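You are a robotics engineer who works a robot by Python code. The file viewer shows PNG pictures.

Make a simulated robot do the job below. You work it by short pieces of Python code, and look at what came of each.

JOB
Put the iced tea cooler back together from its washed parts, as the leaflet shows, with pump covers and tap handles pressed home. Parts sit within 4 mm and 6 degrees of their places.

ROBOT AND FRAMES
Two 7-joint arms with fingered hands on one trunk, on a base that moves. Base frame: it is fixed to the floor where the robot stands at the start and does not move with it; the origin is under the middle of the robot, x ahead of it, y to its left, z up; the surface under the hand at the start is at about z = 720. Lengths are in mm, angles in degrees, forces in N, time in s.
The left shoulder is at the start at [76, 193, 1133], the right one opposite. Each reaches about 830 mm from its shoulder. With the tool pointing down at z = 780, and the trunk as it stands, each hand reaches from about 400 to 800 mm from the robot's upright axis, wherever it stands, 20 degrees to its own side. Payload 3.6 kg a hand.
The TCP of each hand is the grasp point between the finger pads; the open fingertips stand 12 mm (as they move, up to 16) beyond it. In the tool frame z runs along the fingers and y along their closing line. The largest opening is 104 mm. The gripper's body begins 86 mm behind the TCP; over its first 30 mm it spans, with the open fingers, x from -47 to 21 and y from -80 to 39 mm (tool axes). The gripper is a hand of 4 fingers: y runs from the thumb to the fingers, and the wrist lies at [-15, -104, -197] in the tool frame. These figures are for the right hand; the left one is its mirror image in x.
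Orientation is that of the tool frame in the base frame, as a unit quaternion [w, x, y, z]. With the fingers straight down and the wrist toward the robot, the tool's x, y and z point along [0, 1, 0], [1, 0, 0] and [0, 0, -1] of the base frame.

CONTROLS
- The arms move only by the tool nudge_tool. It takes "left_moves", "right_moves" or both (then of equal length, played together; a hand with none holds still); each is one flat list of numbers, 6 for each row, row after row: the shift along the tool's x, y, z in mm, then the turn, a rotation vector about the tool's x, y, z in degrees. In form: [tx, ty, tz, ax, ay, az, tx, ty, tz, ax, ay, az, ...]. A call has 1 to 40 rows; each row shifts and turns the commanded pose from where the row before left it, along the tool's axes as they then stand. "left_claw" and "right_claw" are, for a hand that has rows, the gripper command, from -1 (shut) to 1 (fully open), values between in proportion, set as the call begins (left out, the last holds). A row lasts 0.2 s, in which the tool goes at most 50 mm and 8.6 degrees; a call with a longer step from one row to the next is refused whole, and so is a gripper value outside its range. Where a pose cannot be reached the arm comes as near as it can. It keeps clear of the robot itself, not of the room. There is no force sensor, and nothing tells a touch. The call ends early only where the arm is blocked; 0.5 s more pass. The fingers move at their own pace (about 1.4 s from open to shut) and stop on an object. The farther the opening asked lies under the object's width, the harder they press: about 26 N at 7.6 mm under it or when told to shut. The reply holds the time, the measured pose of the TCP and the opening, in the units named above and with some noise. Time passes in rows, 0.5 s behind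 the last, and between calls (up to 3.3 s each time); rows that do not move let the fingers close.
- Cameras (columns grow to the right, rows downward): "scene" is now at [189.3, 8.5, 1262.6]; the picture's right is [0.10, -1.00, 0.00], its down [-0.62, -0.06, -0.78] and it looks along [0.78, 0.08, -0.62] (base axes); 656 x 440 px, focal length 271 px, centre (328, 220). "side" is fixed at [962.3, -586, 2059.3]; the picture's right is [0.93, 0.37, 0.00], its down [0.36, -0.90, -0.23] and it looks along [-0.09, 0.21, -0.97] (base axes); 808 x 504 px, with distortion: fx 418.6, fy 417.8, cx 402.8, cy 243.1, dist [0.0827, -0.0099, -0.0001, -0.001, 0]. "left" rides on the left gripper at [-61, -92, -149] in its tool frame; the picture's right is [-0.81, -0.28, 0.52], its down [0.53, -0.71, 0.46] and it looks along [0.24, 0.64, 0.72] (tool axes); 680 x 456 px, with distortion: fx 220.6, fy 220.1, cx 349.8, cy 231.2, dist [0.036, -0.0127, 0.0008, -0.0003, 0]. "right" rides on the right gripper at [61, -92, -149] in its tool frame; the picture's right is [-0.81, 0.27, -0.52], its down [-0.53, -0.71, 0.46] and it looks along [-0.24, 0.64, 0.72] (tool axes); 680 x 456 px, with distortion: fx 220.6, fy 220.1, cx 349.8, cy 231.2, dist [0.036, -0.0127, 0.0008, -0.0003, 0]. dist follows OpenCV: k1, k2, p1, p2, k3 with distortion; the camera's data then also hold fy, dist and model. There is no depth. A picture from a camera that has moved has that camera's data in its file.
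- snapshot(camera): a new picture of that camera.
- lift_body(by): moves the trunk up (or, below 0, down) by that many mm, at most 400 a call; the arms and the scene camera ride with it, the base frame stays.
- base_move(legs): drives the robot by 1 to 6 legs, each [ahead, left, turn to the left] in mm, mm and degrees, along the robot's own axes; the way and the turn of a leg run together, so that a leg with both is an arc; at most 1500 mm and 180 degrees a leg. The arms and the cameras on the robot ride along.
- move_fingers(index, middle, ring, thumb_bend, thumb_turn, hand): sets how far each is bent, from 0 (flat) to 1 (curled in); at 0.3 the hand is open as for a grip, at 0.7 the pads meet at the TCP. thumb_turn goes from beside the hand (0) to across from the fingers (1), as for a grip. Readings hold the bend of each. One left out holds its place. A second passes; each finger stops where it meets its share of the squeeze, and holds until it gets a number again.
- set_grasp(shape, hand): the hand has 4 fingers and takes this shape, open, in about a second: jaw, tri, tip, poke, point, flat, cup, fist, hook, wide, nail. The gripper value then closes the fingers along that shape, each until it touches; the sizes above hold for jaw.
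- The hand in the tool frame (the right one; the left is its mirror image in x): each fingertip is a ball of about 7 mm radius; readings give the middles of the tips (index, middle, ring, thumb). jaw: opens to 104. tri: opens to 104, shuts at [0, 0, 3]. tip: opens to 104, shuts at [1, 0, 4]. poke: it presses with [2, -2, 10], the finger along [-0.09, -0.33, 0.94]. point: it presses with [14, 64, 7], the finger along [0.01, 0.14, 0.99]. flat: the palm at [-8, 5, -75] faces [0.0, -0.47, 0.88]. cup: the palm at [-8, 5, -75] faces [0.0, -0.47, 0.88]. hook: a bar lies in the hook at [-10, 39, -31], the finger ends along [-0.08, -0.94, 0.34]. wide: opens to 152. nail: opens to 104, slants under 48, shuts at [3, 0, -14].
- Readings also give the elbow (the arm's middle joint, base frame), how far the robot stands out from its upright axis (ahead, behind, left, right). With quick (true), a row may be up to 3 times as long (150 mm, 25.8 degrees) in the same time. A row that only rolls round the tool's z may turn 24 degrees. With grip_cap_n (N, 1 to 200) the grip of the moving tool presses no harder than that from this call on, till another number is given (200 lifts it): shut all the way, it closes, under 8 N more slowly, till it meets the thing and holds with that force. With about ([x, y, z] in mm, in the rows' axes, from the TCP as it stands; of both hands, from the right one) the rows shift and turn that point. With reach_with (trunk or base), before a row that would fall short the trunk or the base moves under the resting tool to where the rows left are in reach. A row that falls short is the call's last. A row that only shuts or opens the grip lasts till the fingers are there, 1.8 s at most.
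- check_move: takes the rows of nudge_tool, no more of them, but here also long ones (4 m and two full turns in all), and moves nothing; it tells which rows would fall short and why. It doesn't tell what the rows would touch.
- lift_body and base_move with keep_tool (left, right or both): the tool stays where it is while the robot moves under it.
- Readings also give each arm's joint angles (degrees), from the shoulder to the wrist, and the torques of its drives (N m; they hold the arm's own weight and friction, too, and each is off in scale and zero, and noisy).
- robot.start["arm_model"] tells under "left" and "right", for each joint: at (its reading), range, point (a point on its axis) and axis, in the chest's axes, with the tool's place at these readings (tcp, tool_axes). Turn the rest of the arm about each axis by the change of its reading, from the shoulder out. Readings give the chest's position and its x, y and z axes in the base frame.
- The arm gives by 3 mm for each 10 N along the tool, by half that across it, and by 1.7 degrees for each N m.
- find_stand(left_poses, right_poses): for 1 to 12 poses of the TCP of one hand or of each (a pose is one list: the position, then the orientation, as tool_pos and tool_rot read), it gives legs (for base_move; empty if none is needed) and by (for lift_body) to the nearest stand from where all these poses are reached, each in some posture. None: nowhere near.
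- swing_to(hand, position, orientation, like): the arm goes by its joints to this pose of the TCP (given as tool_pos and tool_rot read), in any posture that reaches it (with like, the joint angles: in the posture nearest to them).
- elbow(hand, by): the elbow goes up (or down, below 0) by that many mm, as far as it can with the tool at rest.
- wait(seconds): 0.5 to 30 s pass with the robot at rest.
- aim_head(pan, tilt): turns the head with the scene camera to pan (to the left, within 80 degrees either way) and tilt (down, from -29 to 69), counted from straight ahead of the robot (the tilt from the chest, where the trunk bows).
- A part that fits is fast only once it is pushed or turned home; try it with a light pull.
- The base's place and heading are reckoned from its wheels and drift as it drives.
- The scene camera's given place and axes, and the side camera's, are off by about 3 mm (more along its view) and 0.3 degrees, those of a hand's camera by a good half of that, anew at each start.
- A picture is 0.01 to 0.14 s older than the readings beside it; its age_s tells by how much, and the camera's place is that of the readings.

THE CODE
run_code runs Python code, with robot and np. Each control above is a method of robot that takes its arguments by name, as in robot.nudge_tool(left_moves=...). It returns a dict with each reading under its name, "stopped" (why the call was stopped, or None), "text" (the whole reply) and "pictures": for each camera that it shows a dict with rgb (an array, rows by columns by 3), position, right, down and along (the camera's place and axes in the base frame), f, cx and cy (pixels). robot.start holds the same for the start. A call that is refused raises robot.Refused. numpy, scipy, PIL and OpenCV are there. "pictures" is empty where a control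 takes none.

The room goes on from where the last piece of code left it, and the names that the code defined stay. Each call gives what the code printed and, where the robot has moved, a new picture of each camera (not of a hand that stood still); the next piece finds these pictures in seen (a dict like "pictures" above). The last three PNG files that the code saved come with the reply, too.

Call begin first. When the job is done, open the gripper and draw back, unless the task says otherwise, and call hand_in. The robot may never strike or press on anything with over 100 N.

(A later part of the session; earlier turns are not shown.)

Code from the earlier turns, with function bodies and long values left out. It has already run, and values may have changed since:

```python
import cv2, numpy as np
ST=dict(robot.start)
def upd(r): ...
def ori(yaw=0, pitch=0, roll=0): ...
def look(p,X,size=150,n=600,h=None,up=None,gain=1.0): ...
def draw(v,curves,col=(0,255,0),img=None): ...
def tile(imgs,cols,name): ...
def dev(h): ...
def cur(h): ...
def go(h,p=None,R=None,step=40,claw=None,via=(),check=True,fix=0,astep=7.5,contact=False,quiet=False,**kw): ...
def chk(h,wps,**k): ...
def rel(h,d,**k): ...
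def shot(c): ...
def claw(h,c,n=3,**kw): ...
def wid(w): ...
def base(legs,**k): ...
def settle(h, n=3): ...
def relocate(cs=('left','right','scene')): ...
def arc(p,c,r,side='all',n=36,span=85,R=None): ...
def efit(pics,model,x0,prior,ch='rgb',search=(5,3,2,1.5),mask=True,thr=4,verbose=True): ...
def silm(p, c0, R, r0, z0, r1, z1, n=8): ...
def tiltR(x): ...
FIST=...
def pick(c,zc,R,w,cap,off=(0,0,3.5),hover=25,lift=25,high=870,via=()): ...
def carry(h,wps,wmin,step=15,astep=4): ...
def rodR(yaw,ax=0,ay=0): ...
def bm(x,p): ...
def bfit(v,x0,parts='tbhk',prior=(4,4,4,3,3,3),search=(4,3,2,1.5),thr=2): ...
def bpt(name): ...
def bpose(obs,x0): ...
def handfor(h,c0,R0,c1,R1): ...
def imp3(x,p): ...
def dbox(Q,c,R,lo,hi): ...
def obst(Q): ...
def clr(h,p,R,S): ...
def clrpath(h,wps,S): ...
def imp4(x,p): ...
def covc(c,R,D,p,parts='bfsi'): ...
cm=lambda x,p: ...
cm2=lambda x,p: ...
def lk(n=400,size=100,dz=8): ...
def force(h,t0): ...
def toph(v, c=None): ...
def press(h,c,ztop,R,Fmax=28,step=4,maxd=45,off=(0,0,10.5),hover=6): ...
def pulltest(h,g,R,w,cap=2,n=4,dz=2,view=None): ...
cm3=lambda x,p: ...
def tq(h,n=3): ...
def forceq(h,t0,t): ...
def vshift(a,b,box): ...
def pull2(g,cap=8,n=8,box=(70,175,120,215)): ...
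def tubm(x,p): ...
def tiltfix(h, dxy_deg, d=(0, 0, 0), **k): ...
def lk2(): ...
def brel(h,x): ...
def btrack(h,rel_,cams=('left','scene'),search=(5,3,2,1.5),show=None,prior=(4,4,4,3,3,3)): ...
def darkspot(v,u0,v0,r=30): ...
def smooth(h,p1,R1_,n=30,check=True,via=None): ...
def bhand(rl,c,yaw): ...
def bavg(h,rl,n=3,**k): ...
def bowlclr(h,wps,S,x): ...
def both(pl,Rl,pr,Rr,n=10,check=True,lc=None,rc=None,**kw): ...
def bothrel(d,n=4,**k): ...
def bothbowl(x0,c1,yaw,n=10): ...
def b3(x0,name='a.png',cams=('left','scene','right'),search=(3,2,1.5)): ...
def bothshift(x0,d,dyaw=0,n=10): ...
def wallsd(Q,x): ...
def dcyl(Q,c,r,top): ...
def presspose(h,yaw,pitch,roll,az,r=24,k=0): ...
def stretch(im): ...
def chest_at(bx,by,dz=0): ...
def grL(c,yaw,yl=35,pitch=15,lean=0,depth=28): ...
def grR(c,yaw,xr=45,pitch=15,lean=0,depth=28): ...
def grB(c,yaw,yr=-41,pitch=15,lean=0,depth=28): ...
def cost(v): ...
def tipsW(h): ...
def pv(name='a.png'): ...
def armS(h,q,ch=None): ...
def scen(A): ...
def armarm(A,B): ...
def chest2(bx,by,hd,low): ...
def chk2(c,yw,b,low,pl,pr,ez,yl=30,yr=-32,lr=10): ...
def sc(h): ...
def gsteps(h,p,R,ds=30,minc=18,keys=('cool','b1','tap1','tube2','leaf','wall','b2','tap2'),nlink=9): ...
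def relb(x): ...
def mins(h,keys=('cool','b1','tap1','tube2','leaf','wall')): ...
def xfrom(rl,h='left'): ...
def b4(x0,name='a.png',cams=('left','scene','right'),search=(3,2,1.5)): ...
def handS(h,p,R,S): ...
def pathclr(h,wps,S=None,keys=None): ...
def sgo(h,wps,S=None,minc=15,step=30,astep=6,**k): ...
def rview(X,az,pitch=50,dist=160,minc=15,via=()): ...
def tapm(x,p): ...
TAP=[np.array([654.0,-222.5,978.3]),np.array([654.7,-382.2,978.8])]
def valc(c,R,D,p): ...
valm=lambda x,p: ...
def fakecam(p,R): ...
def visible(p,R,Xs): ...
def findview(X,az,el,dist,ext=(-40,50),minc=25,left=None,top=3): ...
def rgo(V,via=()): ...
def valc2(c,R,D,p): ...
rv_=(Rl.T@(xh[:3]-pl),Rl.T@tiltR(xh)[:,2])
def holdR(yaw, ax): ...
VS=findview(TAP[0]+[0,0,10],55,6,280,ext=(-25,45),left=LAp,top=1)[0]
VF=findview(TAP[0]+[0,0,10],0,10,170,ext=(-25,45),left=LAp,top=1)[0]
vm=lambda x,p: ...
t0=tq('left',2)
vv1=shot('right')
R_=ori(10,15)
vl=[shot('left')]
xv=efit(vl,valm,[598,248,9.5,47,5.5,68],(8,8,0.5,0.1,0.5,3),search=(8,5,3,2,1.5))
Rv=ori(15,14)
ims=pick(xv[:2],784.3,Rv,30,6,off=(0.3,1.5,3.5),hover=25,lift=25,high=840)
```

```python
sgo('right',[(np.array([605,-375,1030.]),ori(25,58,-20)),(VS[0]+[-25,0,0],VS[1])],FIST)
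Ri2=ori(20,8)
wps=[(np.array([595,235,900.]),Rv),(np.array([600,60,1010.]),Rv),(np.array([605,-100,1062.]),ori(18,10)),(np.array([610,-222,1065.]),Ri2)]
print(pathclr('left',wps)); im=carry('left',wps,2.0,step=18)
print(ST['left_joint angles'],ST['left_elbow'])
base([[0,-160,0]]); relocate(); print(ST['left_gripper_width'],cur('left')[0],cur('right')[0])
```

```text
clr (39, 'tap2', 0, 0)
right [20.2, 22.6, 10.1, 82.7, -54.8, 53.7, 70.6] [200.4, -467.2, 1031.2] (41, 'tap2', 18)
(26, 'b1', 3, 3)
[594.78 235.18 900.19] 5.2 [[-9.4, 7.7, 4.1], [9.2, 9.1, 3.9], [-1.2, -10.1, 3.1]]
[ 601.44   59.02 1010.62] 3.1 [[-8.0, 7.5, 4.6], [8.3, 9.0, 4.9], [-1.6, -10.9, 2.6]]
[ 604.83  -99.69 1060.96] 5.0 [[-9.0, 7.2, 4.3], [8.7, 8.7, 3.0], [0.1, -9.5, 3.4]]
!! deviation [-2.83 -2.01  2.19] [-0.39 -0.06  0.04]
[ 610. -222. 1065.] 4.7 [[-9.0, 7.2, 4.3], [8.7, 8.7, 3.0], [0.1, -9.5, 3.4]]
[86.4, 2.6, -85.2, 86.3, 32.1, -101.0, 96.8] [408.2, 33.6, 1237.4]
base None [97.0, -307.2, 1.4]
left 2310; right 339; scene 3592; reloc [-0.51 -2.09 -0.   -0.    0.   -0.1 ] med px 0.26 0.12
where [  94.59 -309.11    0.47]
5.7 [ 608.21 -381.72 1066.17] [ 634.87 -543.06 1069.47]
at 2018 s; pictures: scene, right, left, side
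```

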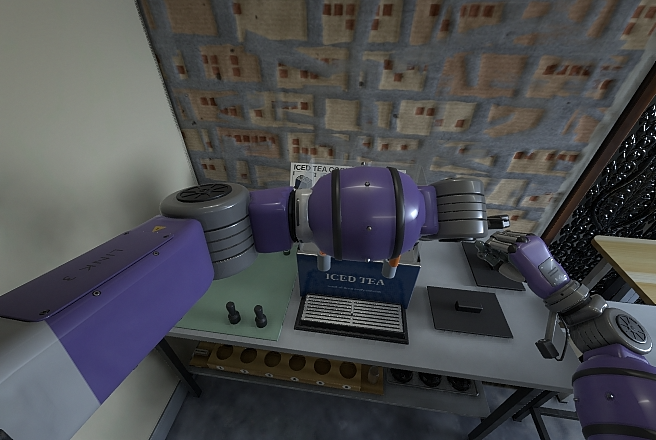

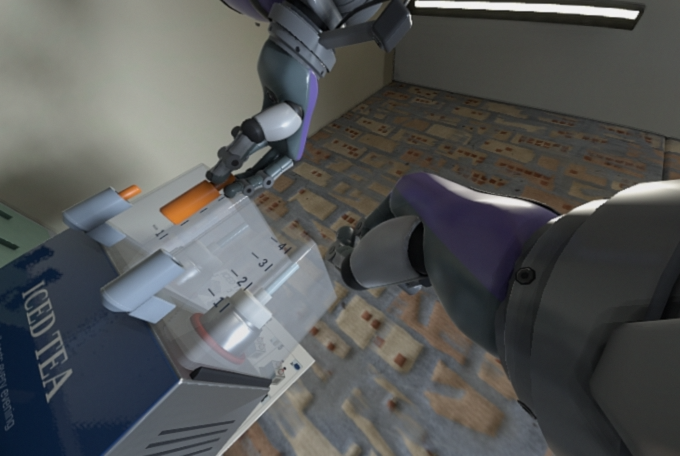

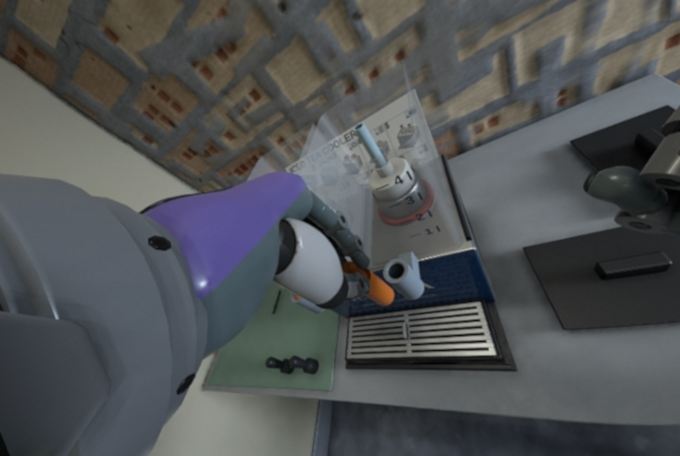

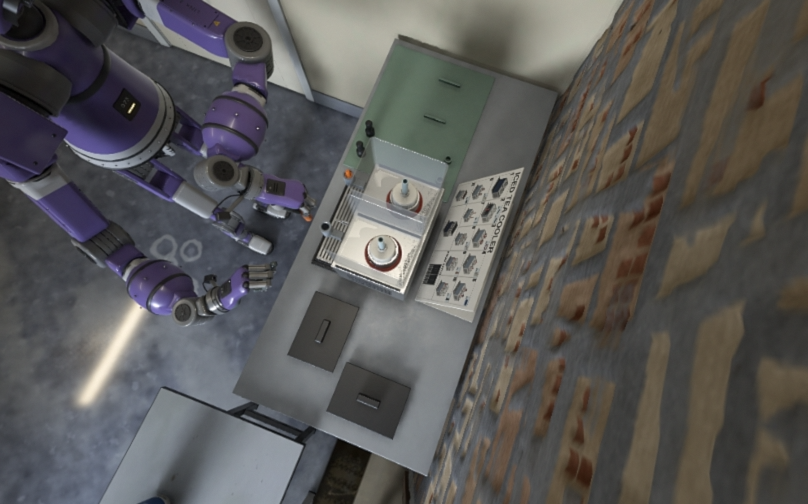

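```python
def orng(v):
    o=dict(v); a=v['rgb'].astype(float); g=np.clip((a[...,0]-a[...,2])/(a.sum(2)/3+10)*200,0,255); o['rgb']=np.repeat(g[...,None],3,2).astype(np.uint8); return o
def valc3(c,R,p,rb=9.7,hb=49.5):
    return silm(p,c,R,rb,4,rb,hb-(4 if p['cam']=='right' else 22),n=14)+[arc(p,c+R[:,2]*0.5,rb-1,'near',n=8,span=45,R=R)]
vm3=lambda x,p: valc3(np.array(x[:3]),tiltR(x),p,x[3])
def vfit(vs,x0,name='a.png',tap=None):
    x=efit([orng(v) for v in vs],vm3,x0,(6,6,6,0.5,5,5),search=(9,6,3,2),thr=8)
    t=None if tap is None else efit(vs,tapm,[*tap,16.1,10.2],(4,4,4,0.2,0.2),search=(4,3,2,1.5))
    tile([draw(look(v,np.array(x[:3])+[0,0,20],150,600,gain=1.3),vm3(x,v)+([] if t is None else tapm(t,v))) for v in vs],len(vs),name); return x,t
sh=np.array([0.7,-159.7,0])
VS2=(VS[0]+sh,VS[1]); VF2=(VF[0]+sh+[-8,0,8],VF[1]); VM2=(np.array([615,-375,1030.])+sh,ori(25,58,-20))
go('left',cur('left')[0]+[14,-2,-6],step=6,quiet=True); settle('left',1)
vs_=rgo(VS2); vf_=rgo(VF2,via=[VM2])
pl,Rl=cur('left'); xh,tp=vfit([vs_,vf_],[*(pl+Rl@rv_[0]),9.7,0,0],tap=TAP[1])
rv2=(Rl.T@(xh[:3]-pl),Rl.T@tiltR(xh)[:,2]); print(rv2)
```

```text
arms 113 clr (89, 'b2', 0, 0)
right [26.2, 22.7, 8.1, 75.0, -54.5, 55.5, 68.7] [227.5, -621.2, 1036.4] (65, 'b2', 9)
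arms 44 clr (69, 'b2', 2, 1)
right [14.3, 16.8, -27.1, 108.0, -57.7, -54.0, 70.1] [166.5, -578.2, 1005.2] (56, 'b2', 9)
fit [ 624.66 -382.85  998.85    9.55    0.36   -1.44] n [36, 34] med [0.21, 0.21]
fit [ 652.99 -381.7   978.91   15.98   10.14] n [50, 59] med [0.83, 0.11]
(array([ 0.68, -5.2 , 60.93]), array([-0.  ,  0.11, -0.99]))
at 2029 s; pictures: scene, right, left, side, a.png
```

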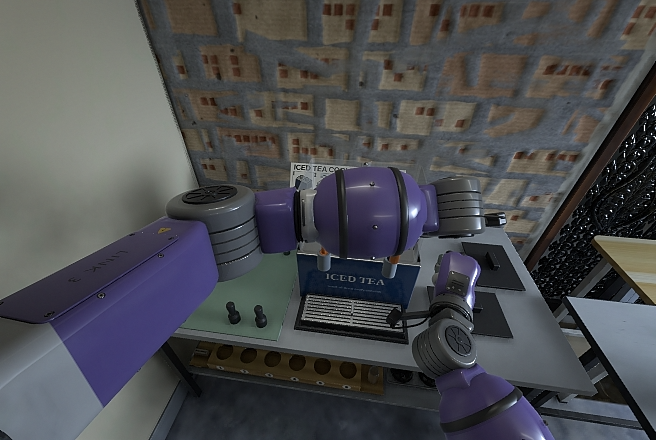

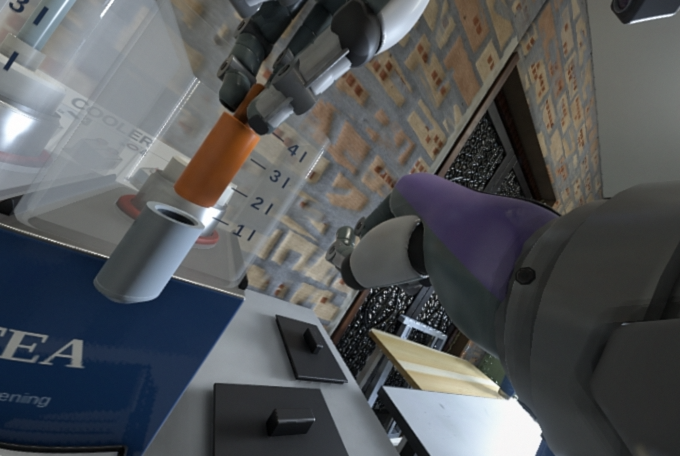

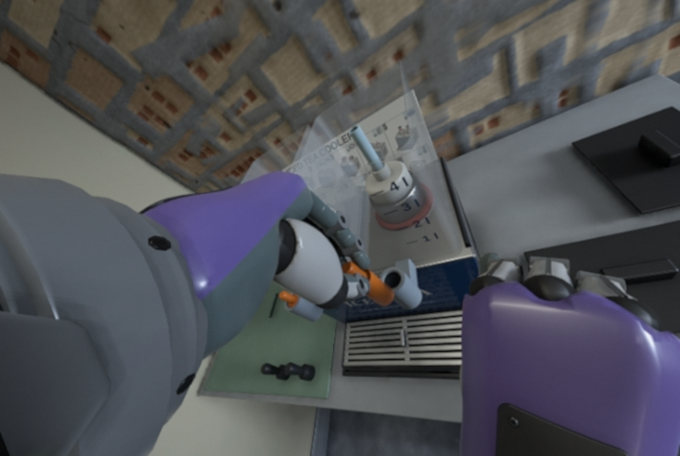

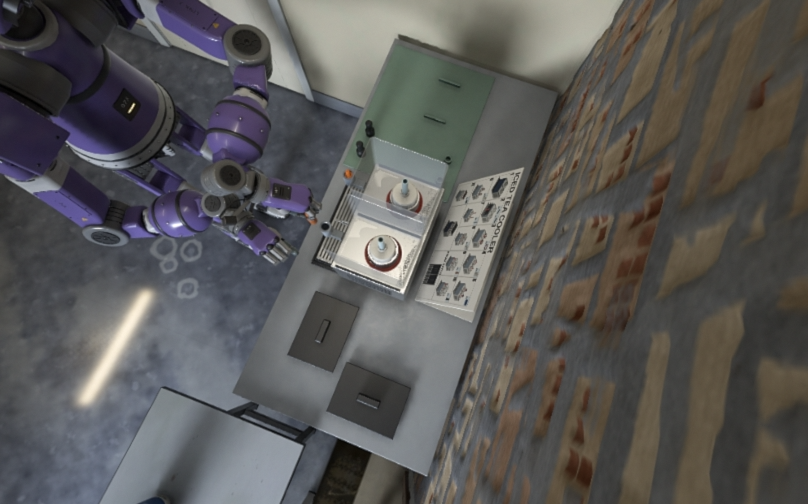

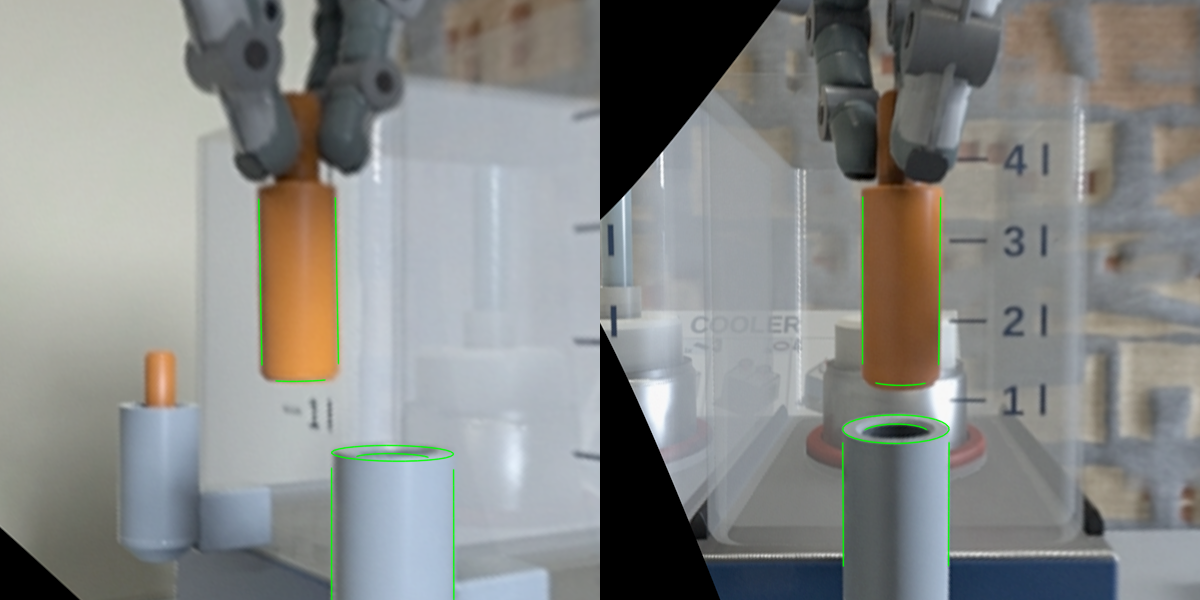

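```python
d=np.array([tp[0]-xh[0],tp[1]-xh[1],0]); rel('left',d,step=6,quiet=True); rel('left',[0,0,984.5-xh[2]],step=4,quiet=True); settle('left',2); settle('right',1)
vf_=shot('right'); vs_=rgo(VS2,via=[VM2])
xh,tp=vfit([vs_,vf_],[tp[0],tp[1],984.5,*xh[3:]],tap=tp[:3]); print(xh[:2]-tp[:2])
```

```text
arms 85 clr (71, 'b2', 2, 0)
right [26.1, 22.1, 8.7, 75.8, -55.9, 55.6, 69.8] [228.1, -622.1, 1036.9] (63, 'b2', 9)
fit [ 654.4  -381.98  983.32    9.67    0.1    -0.91] n [36, 35] med [0.37, 0.23]
fit [ 653.59 -381.52  978.99   16.02   10.17] n [57, 49] med [0.78, 0.12]
[ 0.82 -0.45]
at 2041 s; pictures: scene, right, left, side, a.png
```

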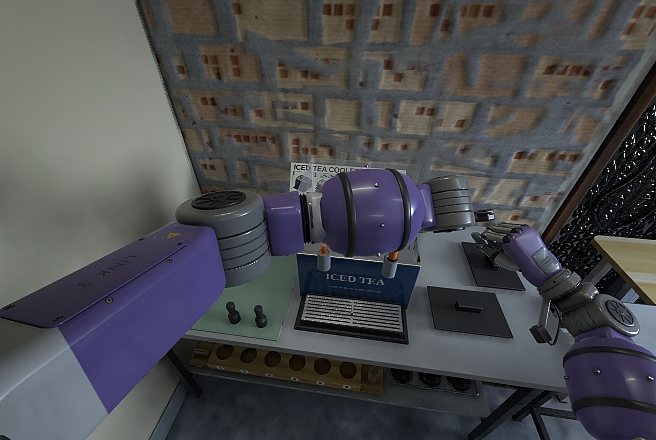

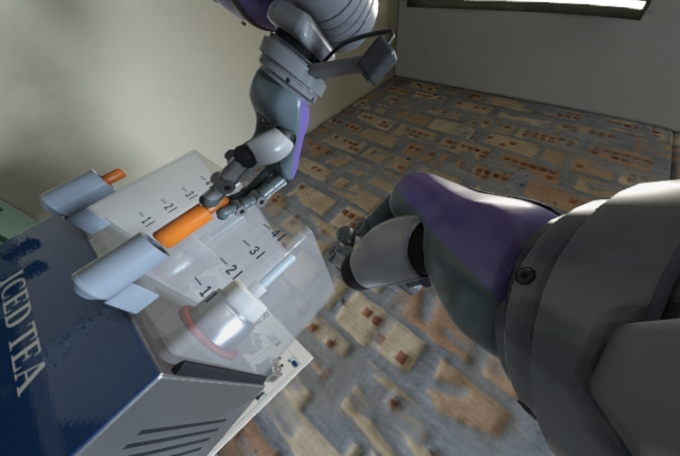

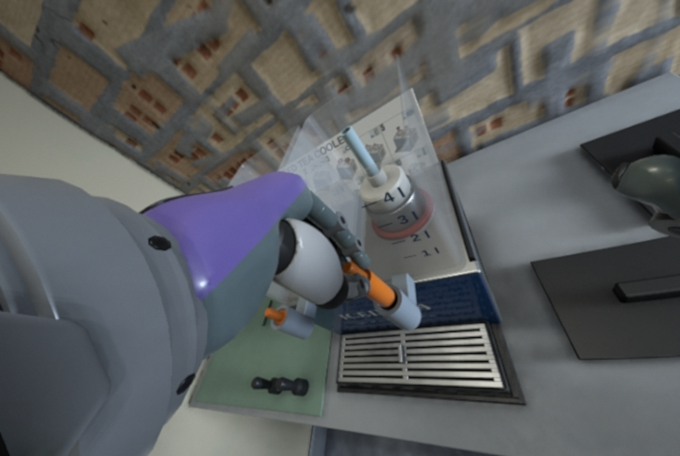

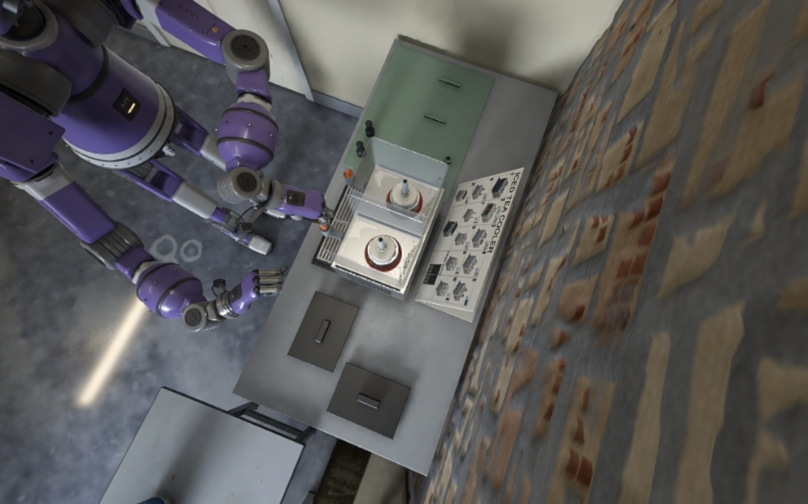

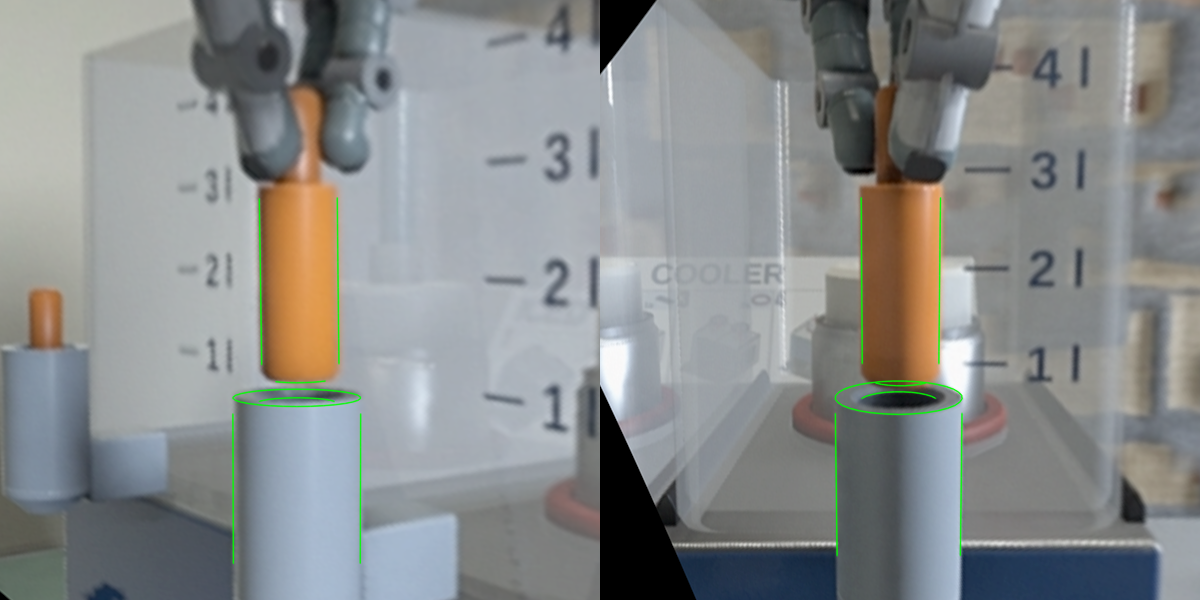

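```python
rel('left',[-0.8,0.45,0],step=2,quiet=True); t0=tq('left',2); ims=[]; ok=True
for d in([0,0,-10],[0.3,0,-12],[0.3,0,-12],[0,0,-9],[0,0,-5],[0,0,-2.5]):
    rel('left',d,step=3,contact=True,check=False,quiet=True); upd(robot.wait(seconds=0.5)); F=force('left',t0)
    print(cur('left')[0],dev('left')[0],F,ST['left_gripper_width']); ims.append(look(shot('right'),[655,-382,1000],120,450,gain=1.3))
    if np.linalg.norm(F)>2.5: ok=False; break
if ok:
    claw('left',wid(19),6,contact=True); ims.append(look(shot('right'),[655,-382,1000],120,450,gain=1.3))
    rel('left',[-1,0,35],step=5,contact=True,quiet=True); rel('left',[-35,10,25],step=12,quiet=True); ims.append(look(shot('right'),[655,-382,1000],120,450,gain=1.3))
tile(ims,4,'a.png')
```

```text
[ 649.63 -383.44 1035.73] [-1.34  1.08  0.96] [-0.07  0.3  -0.08] 4.9
[ 649.93 -383.44 1023.73] [-0.55  0.76 -0.64] [0.02 0.3  0.7 ] 4.9
[ 650.23 -383.44 1011.73] [ 0.62 -0.97  0.26] [ 0.69 -0.13 -0.25] 4.9
[ 650.23 -383.44 1002.73] [-0.26  0.15  0.56] [ 0.52 -0.17 -0.01] 4.9
[ 650.23 -383.44  997.73] [0.25 0.54 0.06] [ 0.31 -0.29  0.24] 4.9
[ 650.23 -383.44  995.23] [ 0.64  0.13 -0.14] [0.27 0.16 0.28] 4.9
at 2057 s; pictures: scene, left, side, a.png
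```

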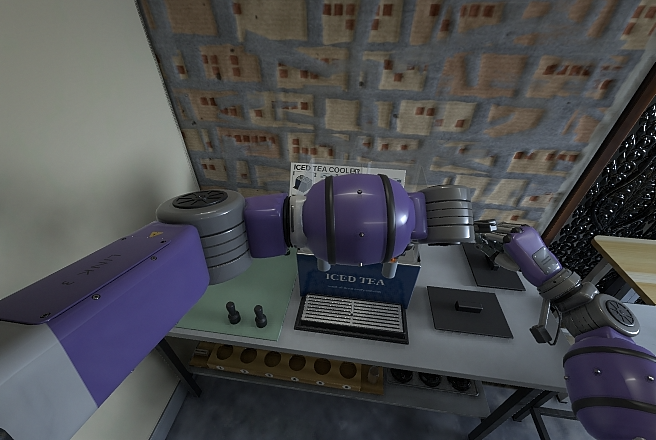

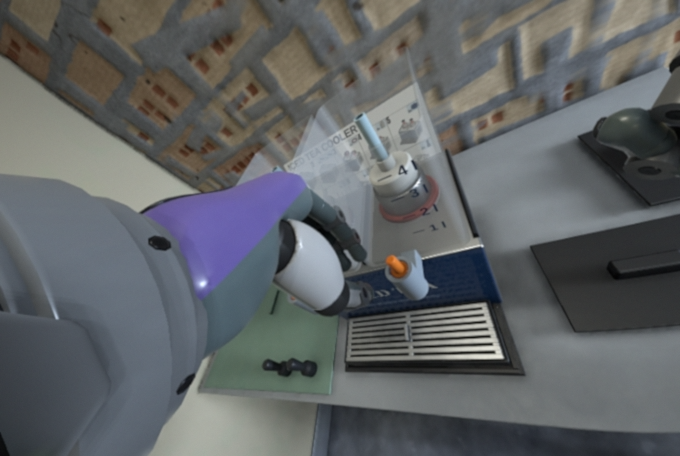

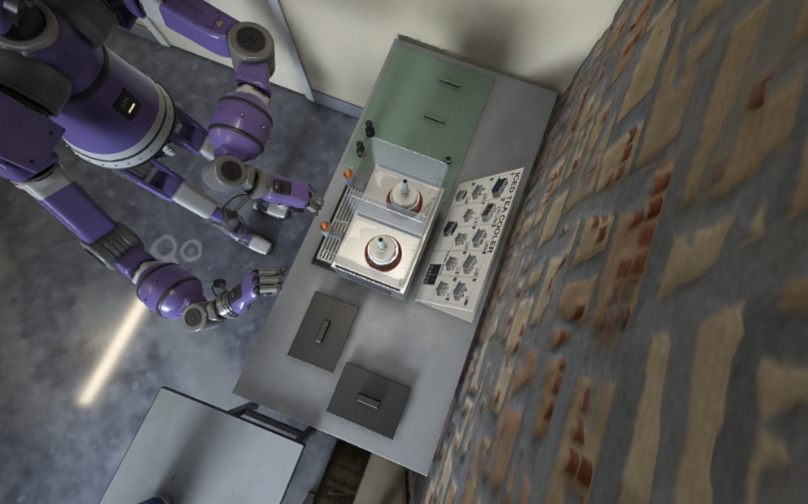

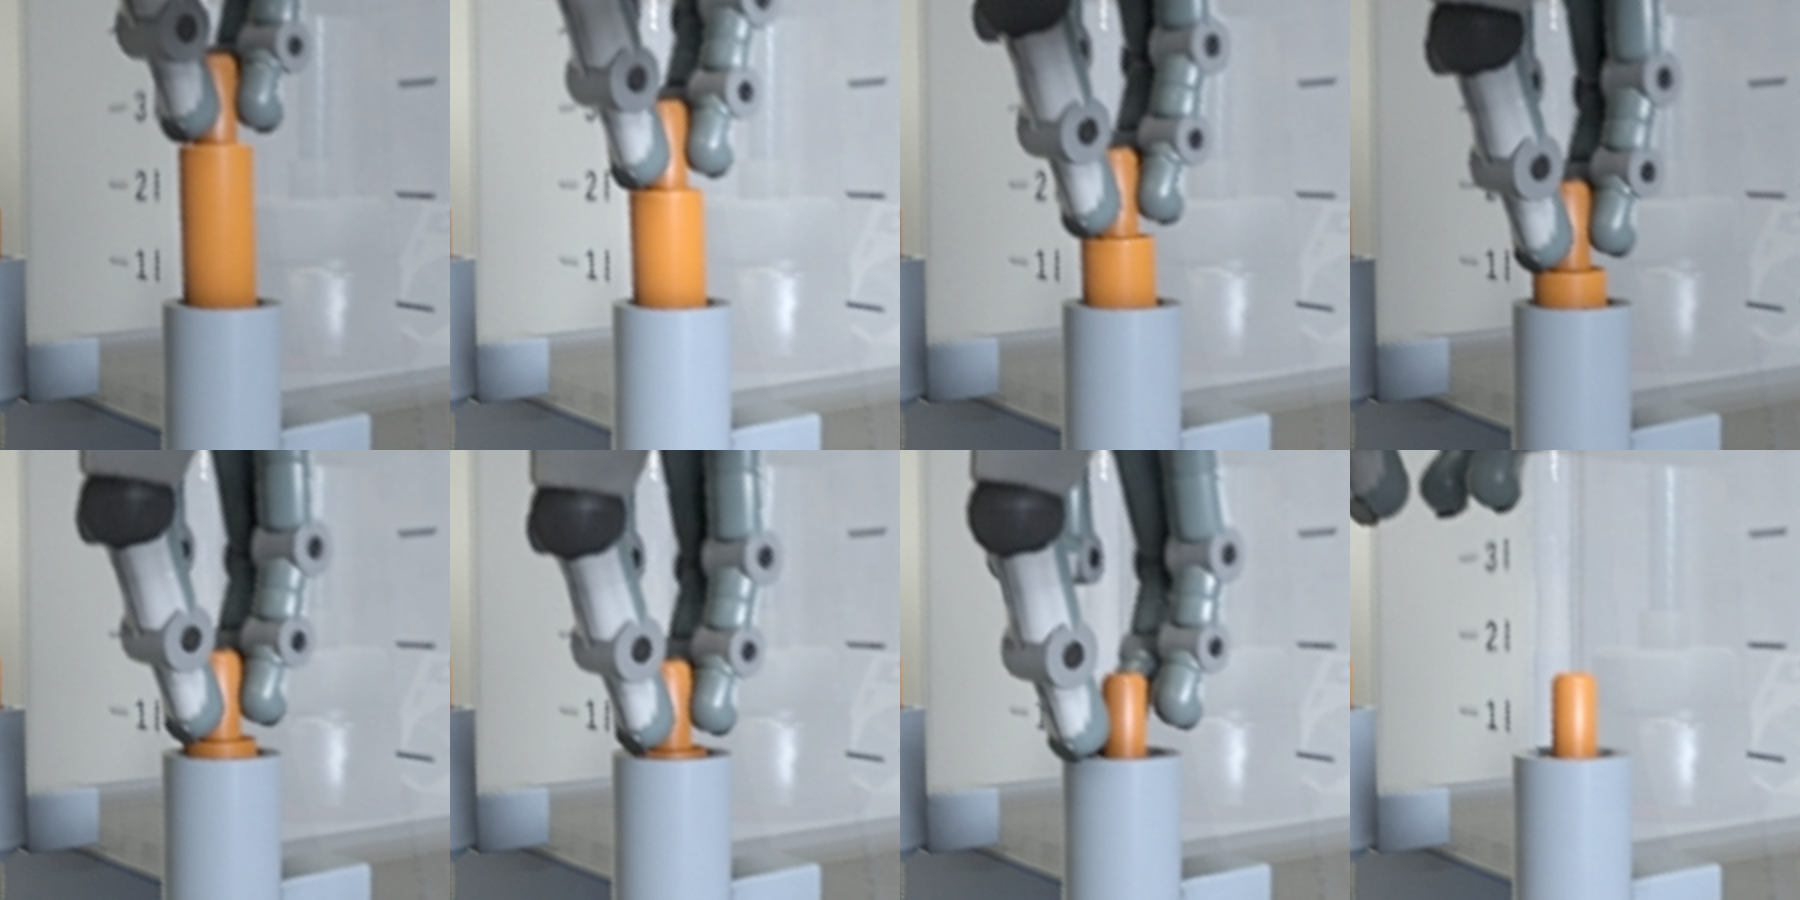

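```python
vv2=shot('right')
claw('left',wid(50),4)
sgo('left',[(np.array([590,-250,1080.]),ori(10,12)),(np.array([580,-90,1040.]),ori(5,15)),(np.array([570,-20,880.]),ori(15,15))]); settle('left',2); vl=[shot('left')]
for p,R in(([560,20,865],ori(-25,25)),([545,0,850],ori(35,30))):
    sgo('left',[(np.array(p,float),R)]); settle('left',2); vl.append(shot('left'))
vl.append(shot('scene'))
tile([look(v,[592,-9,765],170,450,gain=1.8) for v in vl],4,'a.png')
```

```text
clr (25, 'b2', 3, 0)
left [63.4, 60.5, -94.7, 106.1, -0.7, -57.1, 102.0] [245.7, 142.0, 1198.4] (136, 'cool', 12)
clr (137, 'cool', 3, 0)
left [17.0, 59.6, -35.5, 84.7, -45.5, 10.5, 99.2] [148.7, 145.6, 1136.0] (161, 'cool', 12)
clr (161, 'cool', 3, 0)
left [18.2, 41.2, -46.8, 99.2, -34.7, -72.5, 98.6] [162.6, 75.3, 1061.9] (167, 'tap1', 25)
at 2074 s; pictures: scene, left, side, a.png
```

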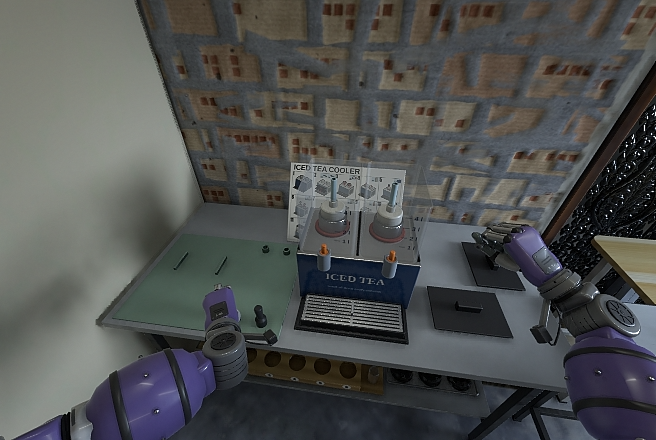

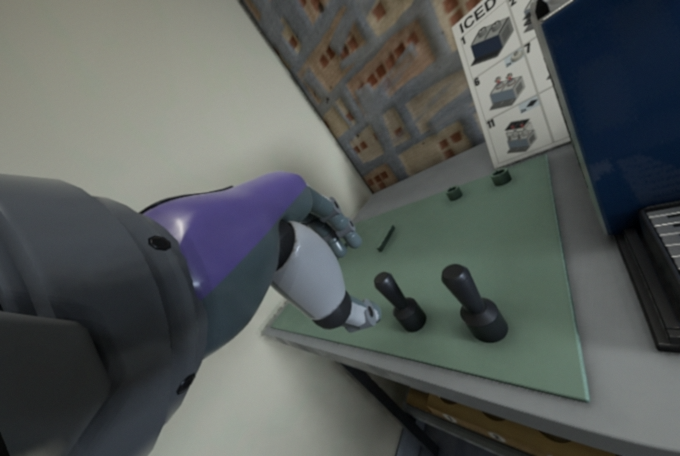

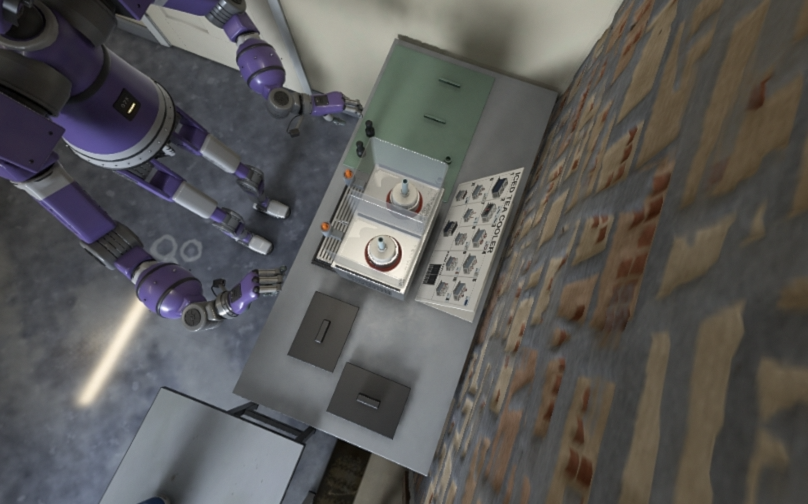

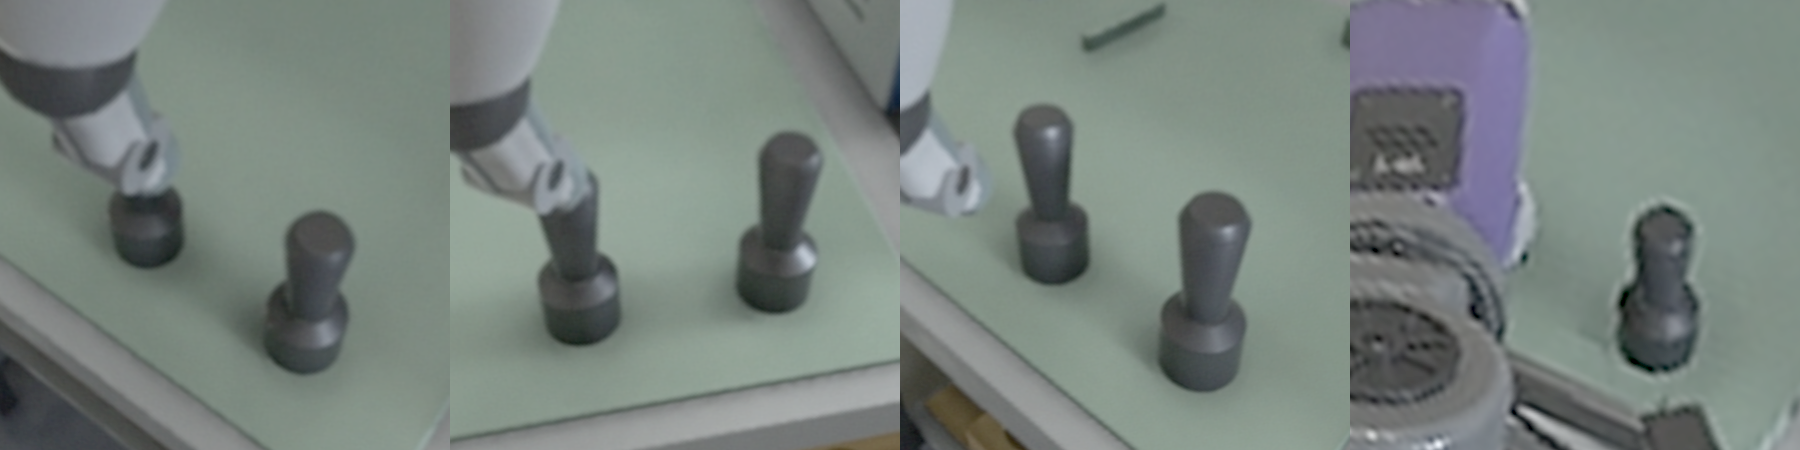

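```python
def hanc(c,R,D,p,top=True,zmax=62):
    rb,r0,r1,H=D; k=(r1-r0)/24
    o=silm(p,c,R,rb,3,rb,17,n=8)+silm(p,c,R,r0,38,r0+k*(zmax-38),zmax,n=10)+[arc(p,c+R[:,2]*0.3,rb-0.3,'near',n=10,span=60,R=R)]
    if top: o.append(arc(p,c+R[:,2]*(H-1.5),r1-1.5,'far',n=8,span=50,R=R))
    return o
hm=lambda x,p: hanc(np.array([x[0],x[1],x[6]]),np.eye(3),x[2:6],p)
xh2=efit(vl[:3],hm,[592,-48,15.5,8.5,11,73,725.5],(6,6,2,2,2,5,1.5),search=(7,5,3,2,1.5))
xh1=efit([vl[2],vl[1]],lambda x,p: hanc(np.array([x[0],x[1],x[6]]),np.eye(3),x[2:6],p,top=p is vl[2],zmax=62 if p is vl[2] else 45),[591,31,*xh2[2:]],(6,6,.1,.1,.1,.1,.1),search=(7,5,3,2,1.5))
tile([draw(look(v,[592,-9,765],170,600,gain=1.8),hm(xh2,v)+hm(xh1,v)) for v in vl[:3]],3,'a.png')
```

```text
fit [589.33 -50.1   15.6    8.44  10.78  76.57 723.1 ] n [51, 54, 54] med [0.28, 0.09, 0.14]
fit [588.23  29.96  15.57   8.42  10.75  76.54 723.08] n [54, 30] med [0.1, 0.12]
at 2074 s; pictures: a.png
```

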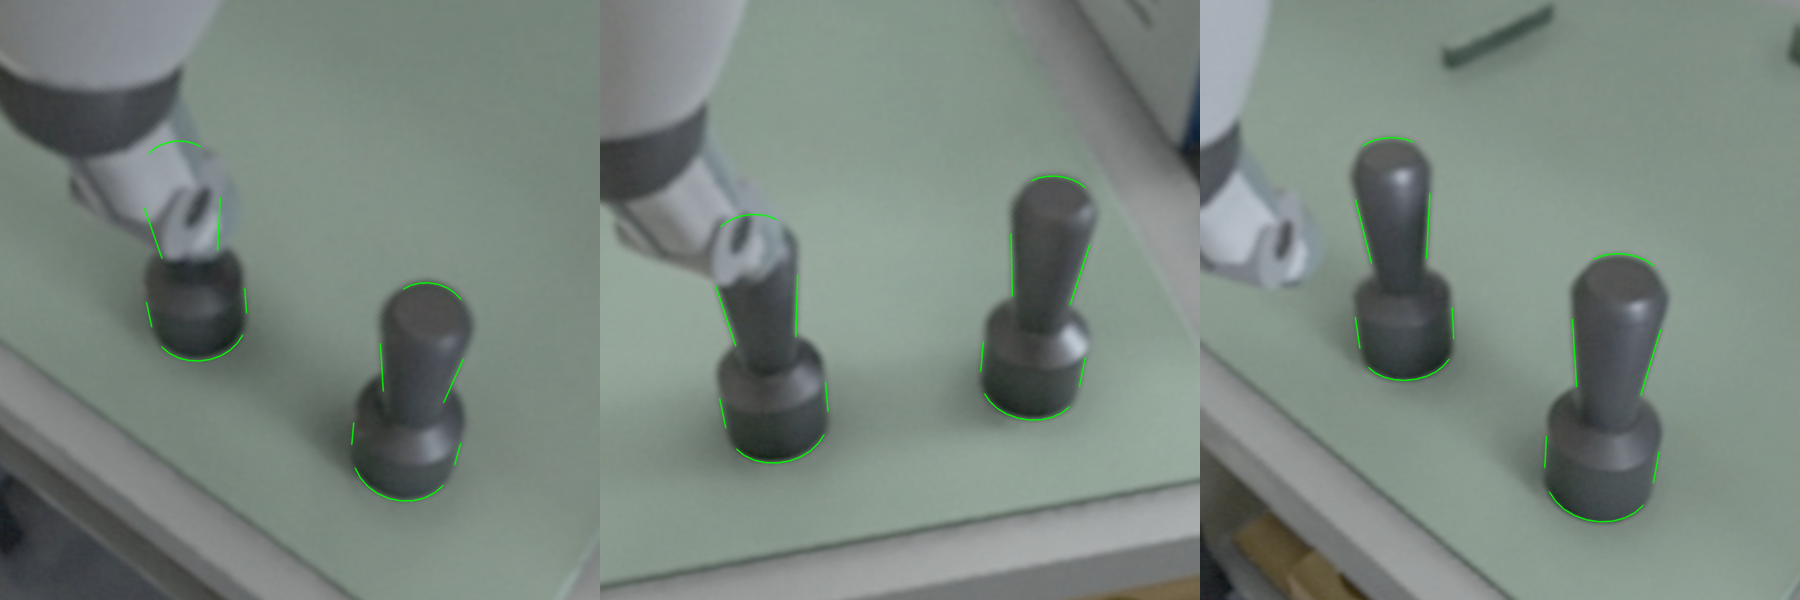

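```python
HD=xh2[2:6].copy(); Rh=ori(15,16)
ims=pick(xh2[:2],783.5,Rh,42,7,off=(0.3,1.2,3.5),hover=32,lift=25,high=850)
tile([look(v,[xh2[0],xh2[1],780],130,450,gain=1.8) for v in ims],4,'a.png'); print(ST['left_joint angles'])
```

```text
[[-9.2, 27.7, 3.6], [9.4, 27.8, 4.4], [25.0, -7.6, -54.8], [-0.4, -29.4, 2.8]] [204.0, 77.6, 1079.0]
go left est [587.36 -50.94 786.53] meas-est [ 0.17 -0.7   0.66] [-0.11  0.07 -0.03] w 41.6
14.8 [[-8.8, 11.9, 3.3], [8.5, 12.5, 3.3], [24.9, -5.4, -66.7], [0.0, -16.3, 3.2]] (array([ 0.08, -0.4 ,  0.56]), array([-0.12,  0.06,  0.06]))
go left est [587.51 -50.67 811.06] meas-est [ 0.35  0.63 -1.07] [-0.1   0.05  0.05] w 14.8
14.8 [[-8.8, 11.9, 3.3], [8.5, 12.5, 3.3], [24.9, -5.4, -66.7], [0.0, -16.3, 3.2]]
[28.6, 41.0, -51.3, 89.2, -12.8, -49.9, 80.5]
at 2084 s; pictures: scene, left, side, a.png
```

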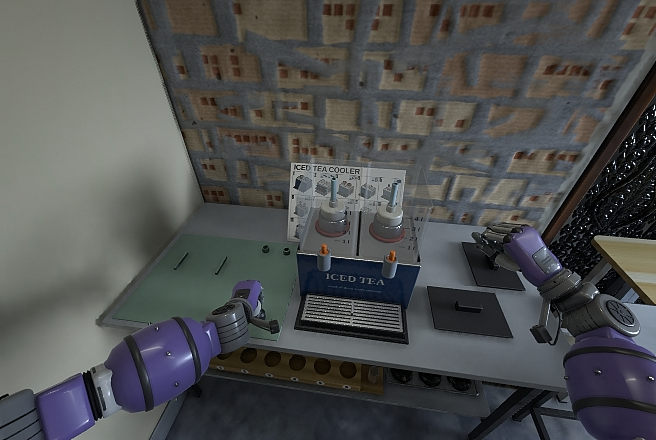

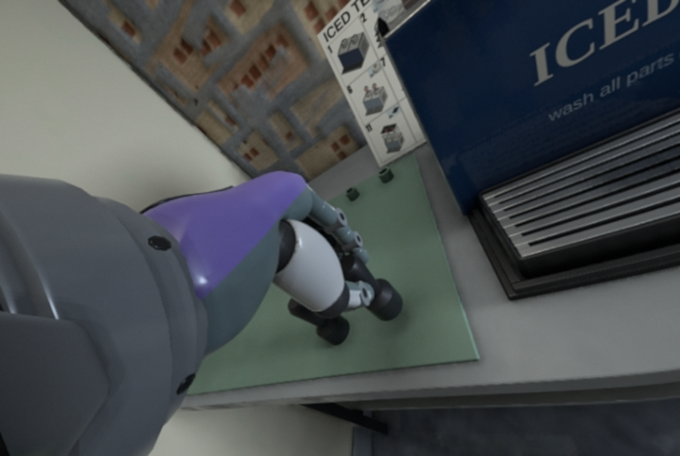

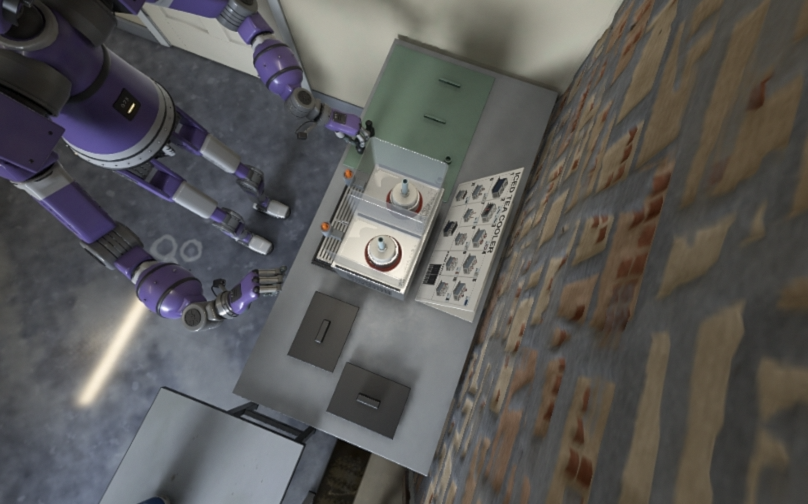

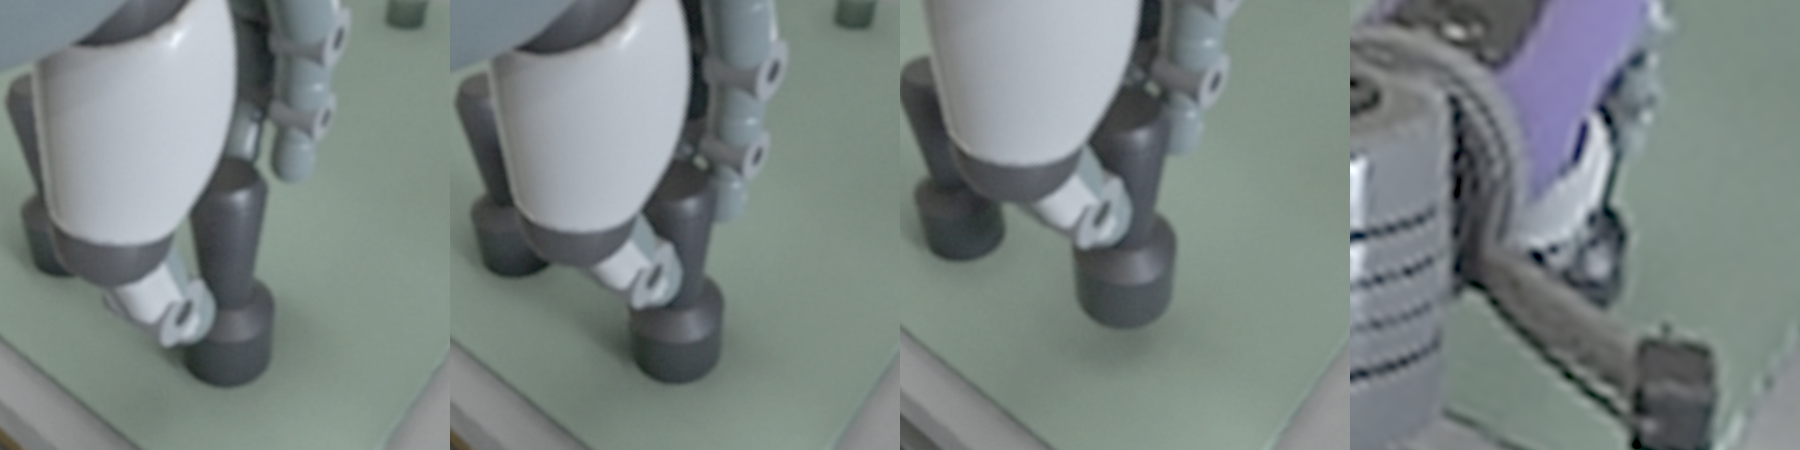

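```python
Rh2=ori(22,16)
wps=[(np.array([585,-55,930.]),Rh),(np.array([585,-110,1085.]),Rh),(np.array([600,-350,1140.]),Rh2)]
print(pathclr('left',wps),chk('left',wps)[:200] if chk('left',wps) else ''); im=carry('left',wps,10,step=18); settle('left',1)
u=shot('right'); pl,Rl=cur('left')
tile([look(u,pl+[0,0,-40],120,700,gain=2.0)],1,'a.png'); print(ST['left_joint angles'])
```

```text
(57, 'b1', 0, 2) every row is in reach
left fingertips at the last pose, as now bent (base frame): [[618.0, -344.0, 1139.0], [611.0, -329.0, 1139.0], [571.0, -327.0, 1201.0], [588.0, -347.0, 1132.0]]
[584.79 -55.36 930.25] 13.7 [[-8.0, 12.6, 3.9], [8.5, 12.5, 3.3], [-0.9, -17.9, 3.3]]
[ 584.22 -109.83 1084.56] 14.1 [[-8.0, 12.6, 3.9], [8.7, 12.9, 3.6], [-0.4, -16.8, 2.9]]
[ 600.74 -349.86 1139.28] 14.1 [[-8.0, 12.6, 3.9], [8.7, 12.9, 3.6], [-0.4, -16.8, 2.9]]
[84.8, 5.5, -75.1, 97.7, 20.9, -114.8, 89.7]
at 2093 s; pictures: scene, left, side, a.png
```

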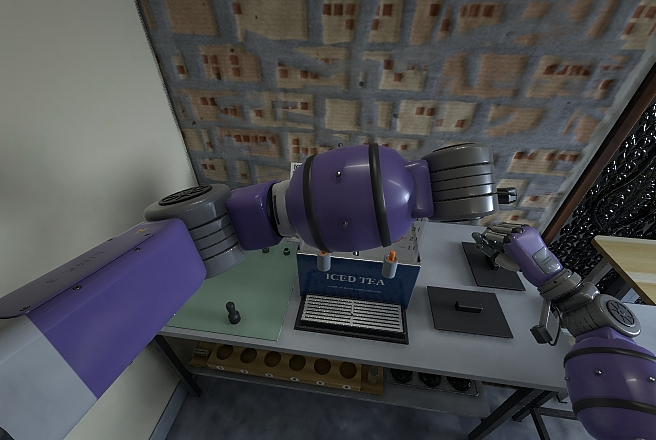

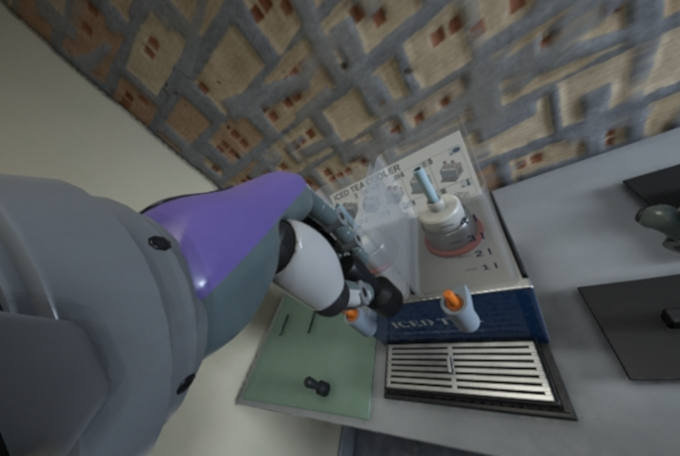

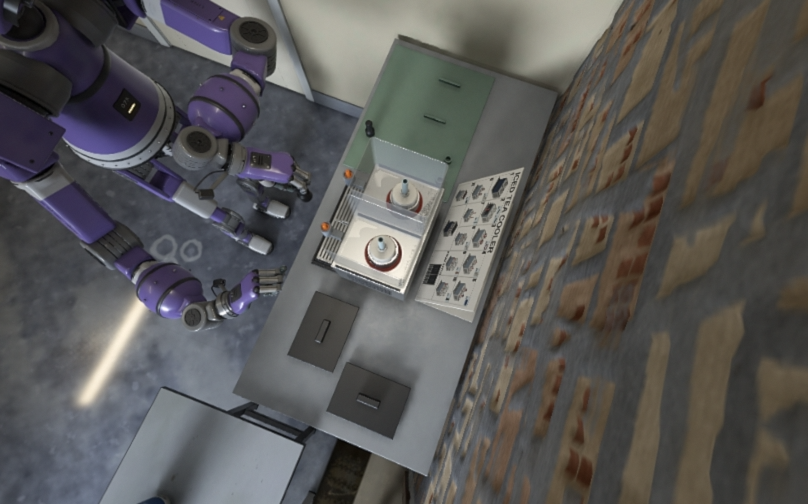

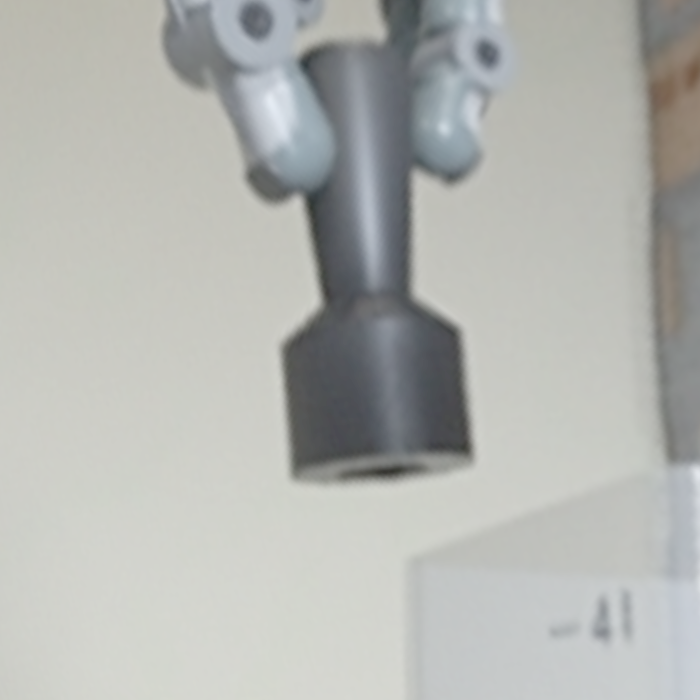

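```python
go('left',[620,-382,1078],Rh2,step=15,quiet=True); settle('left',2)
vs_=shot('right'); vf_=rgo(VF2,via=[VM2])
def hanc2(c,R,p):
    return silm(p,c,R,15.5,2,15.5,20,n=12)+silm(p,c,R,7.9,33,9.7,52,n=12)+[arc(p,c+R[:,2]*0.2,15.3,'near',n=10,span=60,R=R)]
hm2=lambda x,p: hanc2(np.array(x[:3]),tiltR(x),p)
def stem(x,p): 
    c=np.array(x[:3]); return silm(p,c,np.eye(3),x[3],-17,x[3],-3,n=10)+[arc(p,c-[0,0,0.3],x[3]-1.5,'far',n=6,span=40)]
def hfit(vs,x0,st0,name='a.png',search=(9,6,3,2)):
    x=efit(vs,hm2,x0,(6,6,6,5,5),search=search,thr=4)
    s=efit([orng(v) for v in vs],stem,[*st0[:3],5.9],(4,4,3,0.3),search=(6,4,2),thr=8)
    tile([draw(look(v,(np.array(x[:3])+s[:3])/2+[0,0,15],150,600,gain=1.6),hm2(x,v)+stem(s,v)) for v in vs],len(vs),name); return x,s
pl,Rl=cur('left')
xh,st=hfit([vs_,vf_],[pl[0]+6,pl[1],pl[2]-63,1,-4],[653.6,-381.6,1001])
```

```text
arms 47 clr (69, 'b2', 2, 1)
right [14.0, 16.8, -26.8, 107.6, -57.9, -53.3, 70.8] [169.1, -577.2, 1006.5] (56, 'b2', 9)
fit [ 624.76 -381.15 1015.63    1.39   -3.9 ] n [56, 42] med [0.19, 0.29]
fit [ 654.49 -382.48 1000.36    5.86] n [26, 25] med [0.33, 0.27]
at 2102 s; pictures: scene, right, left, side, a.png
```

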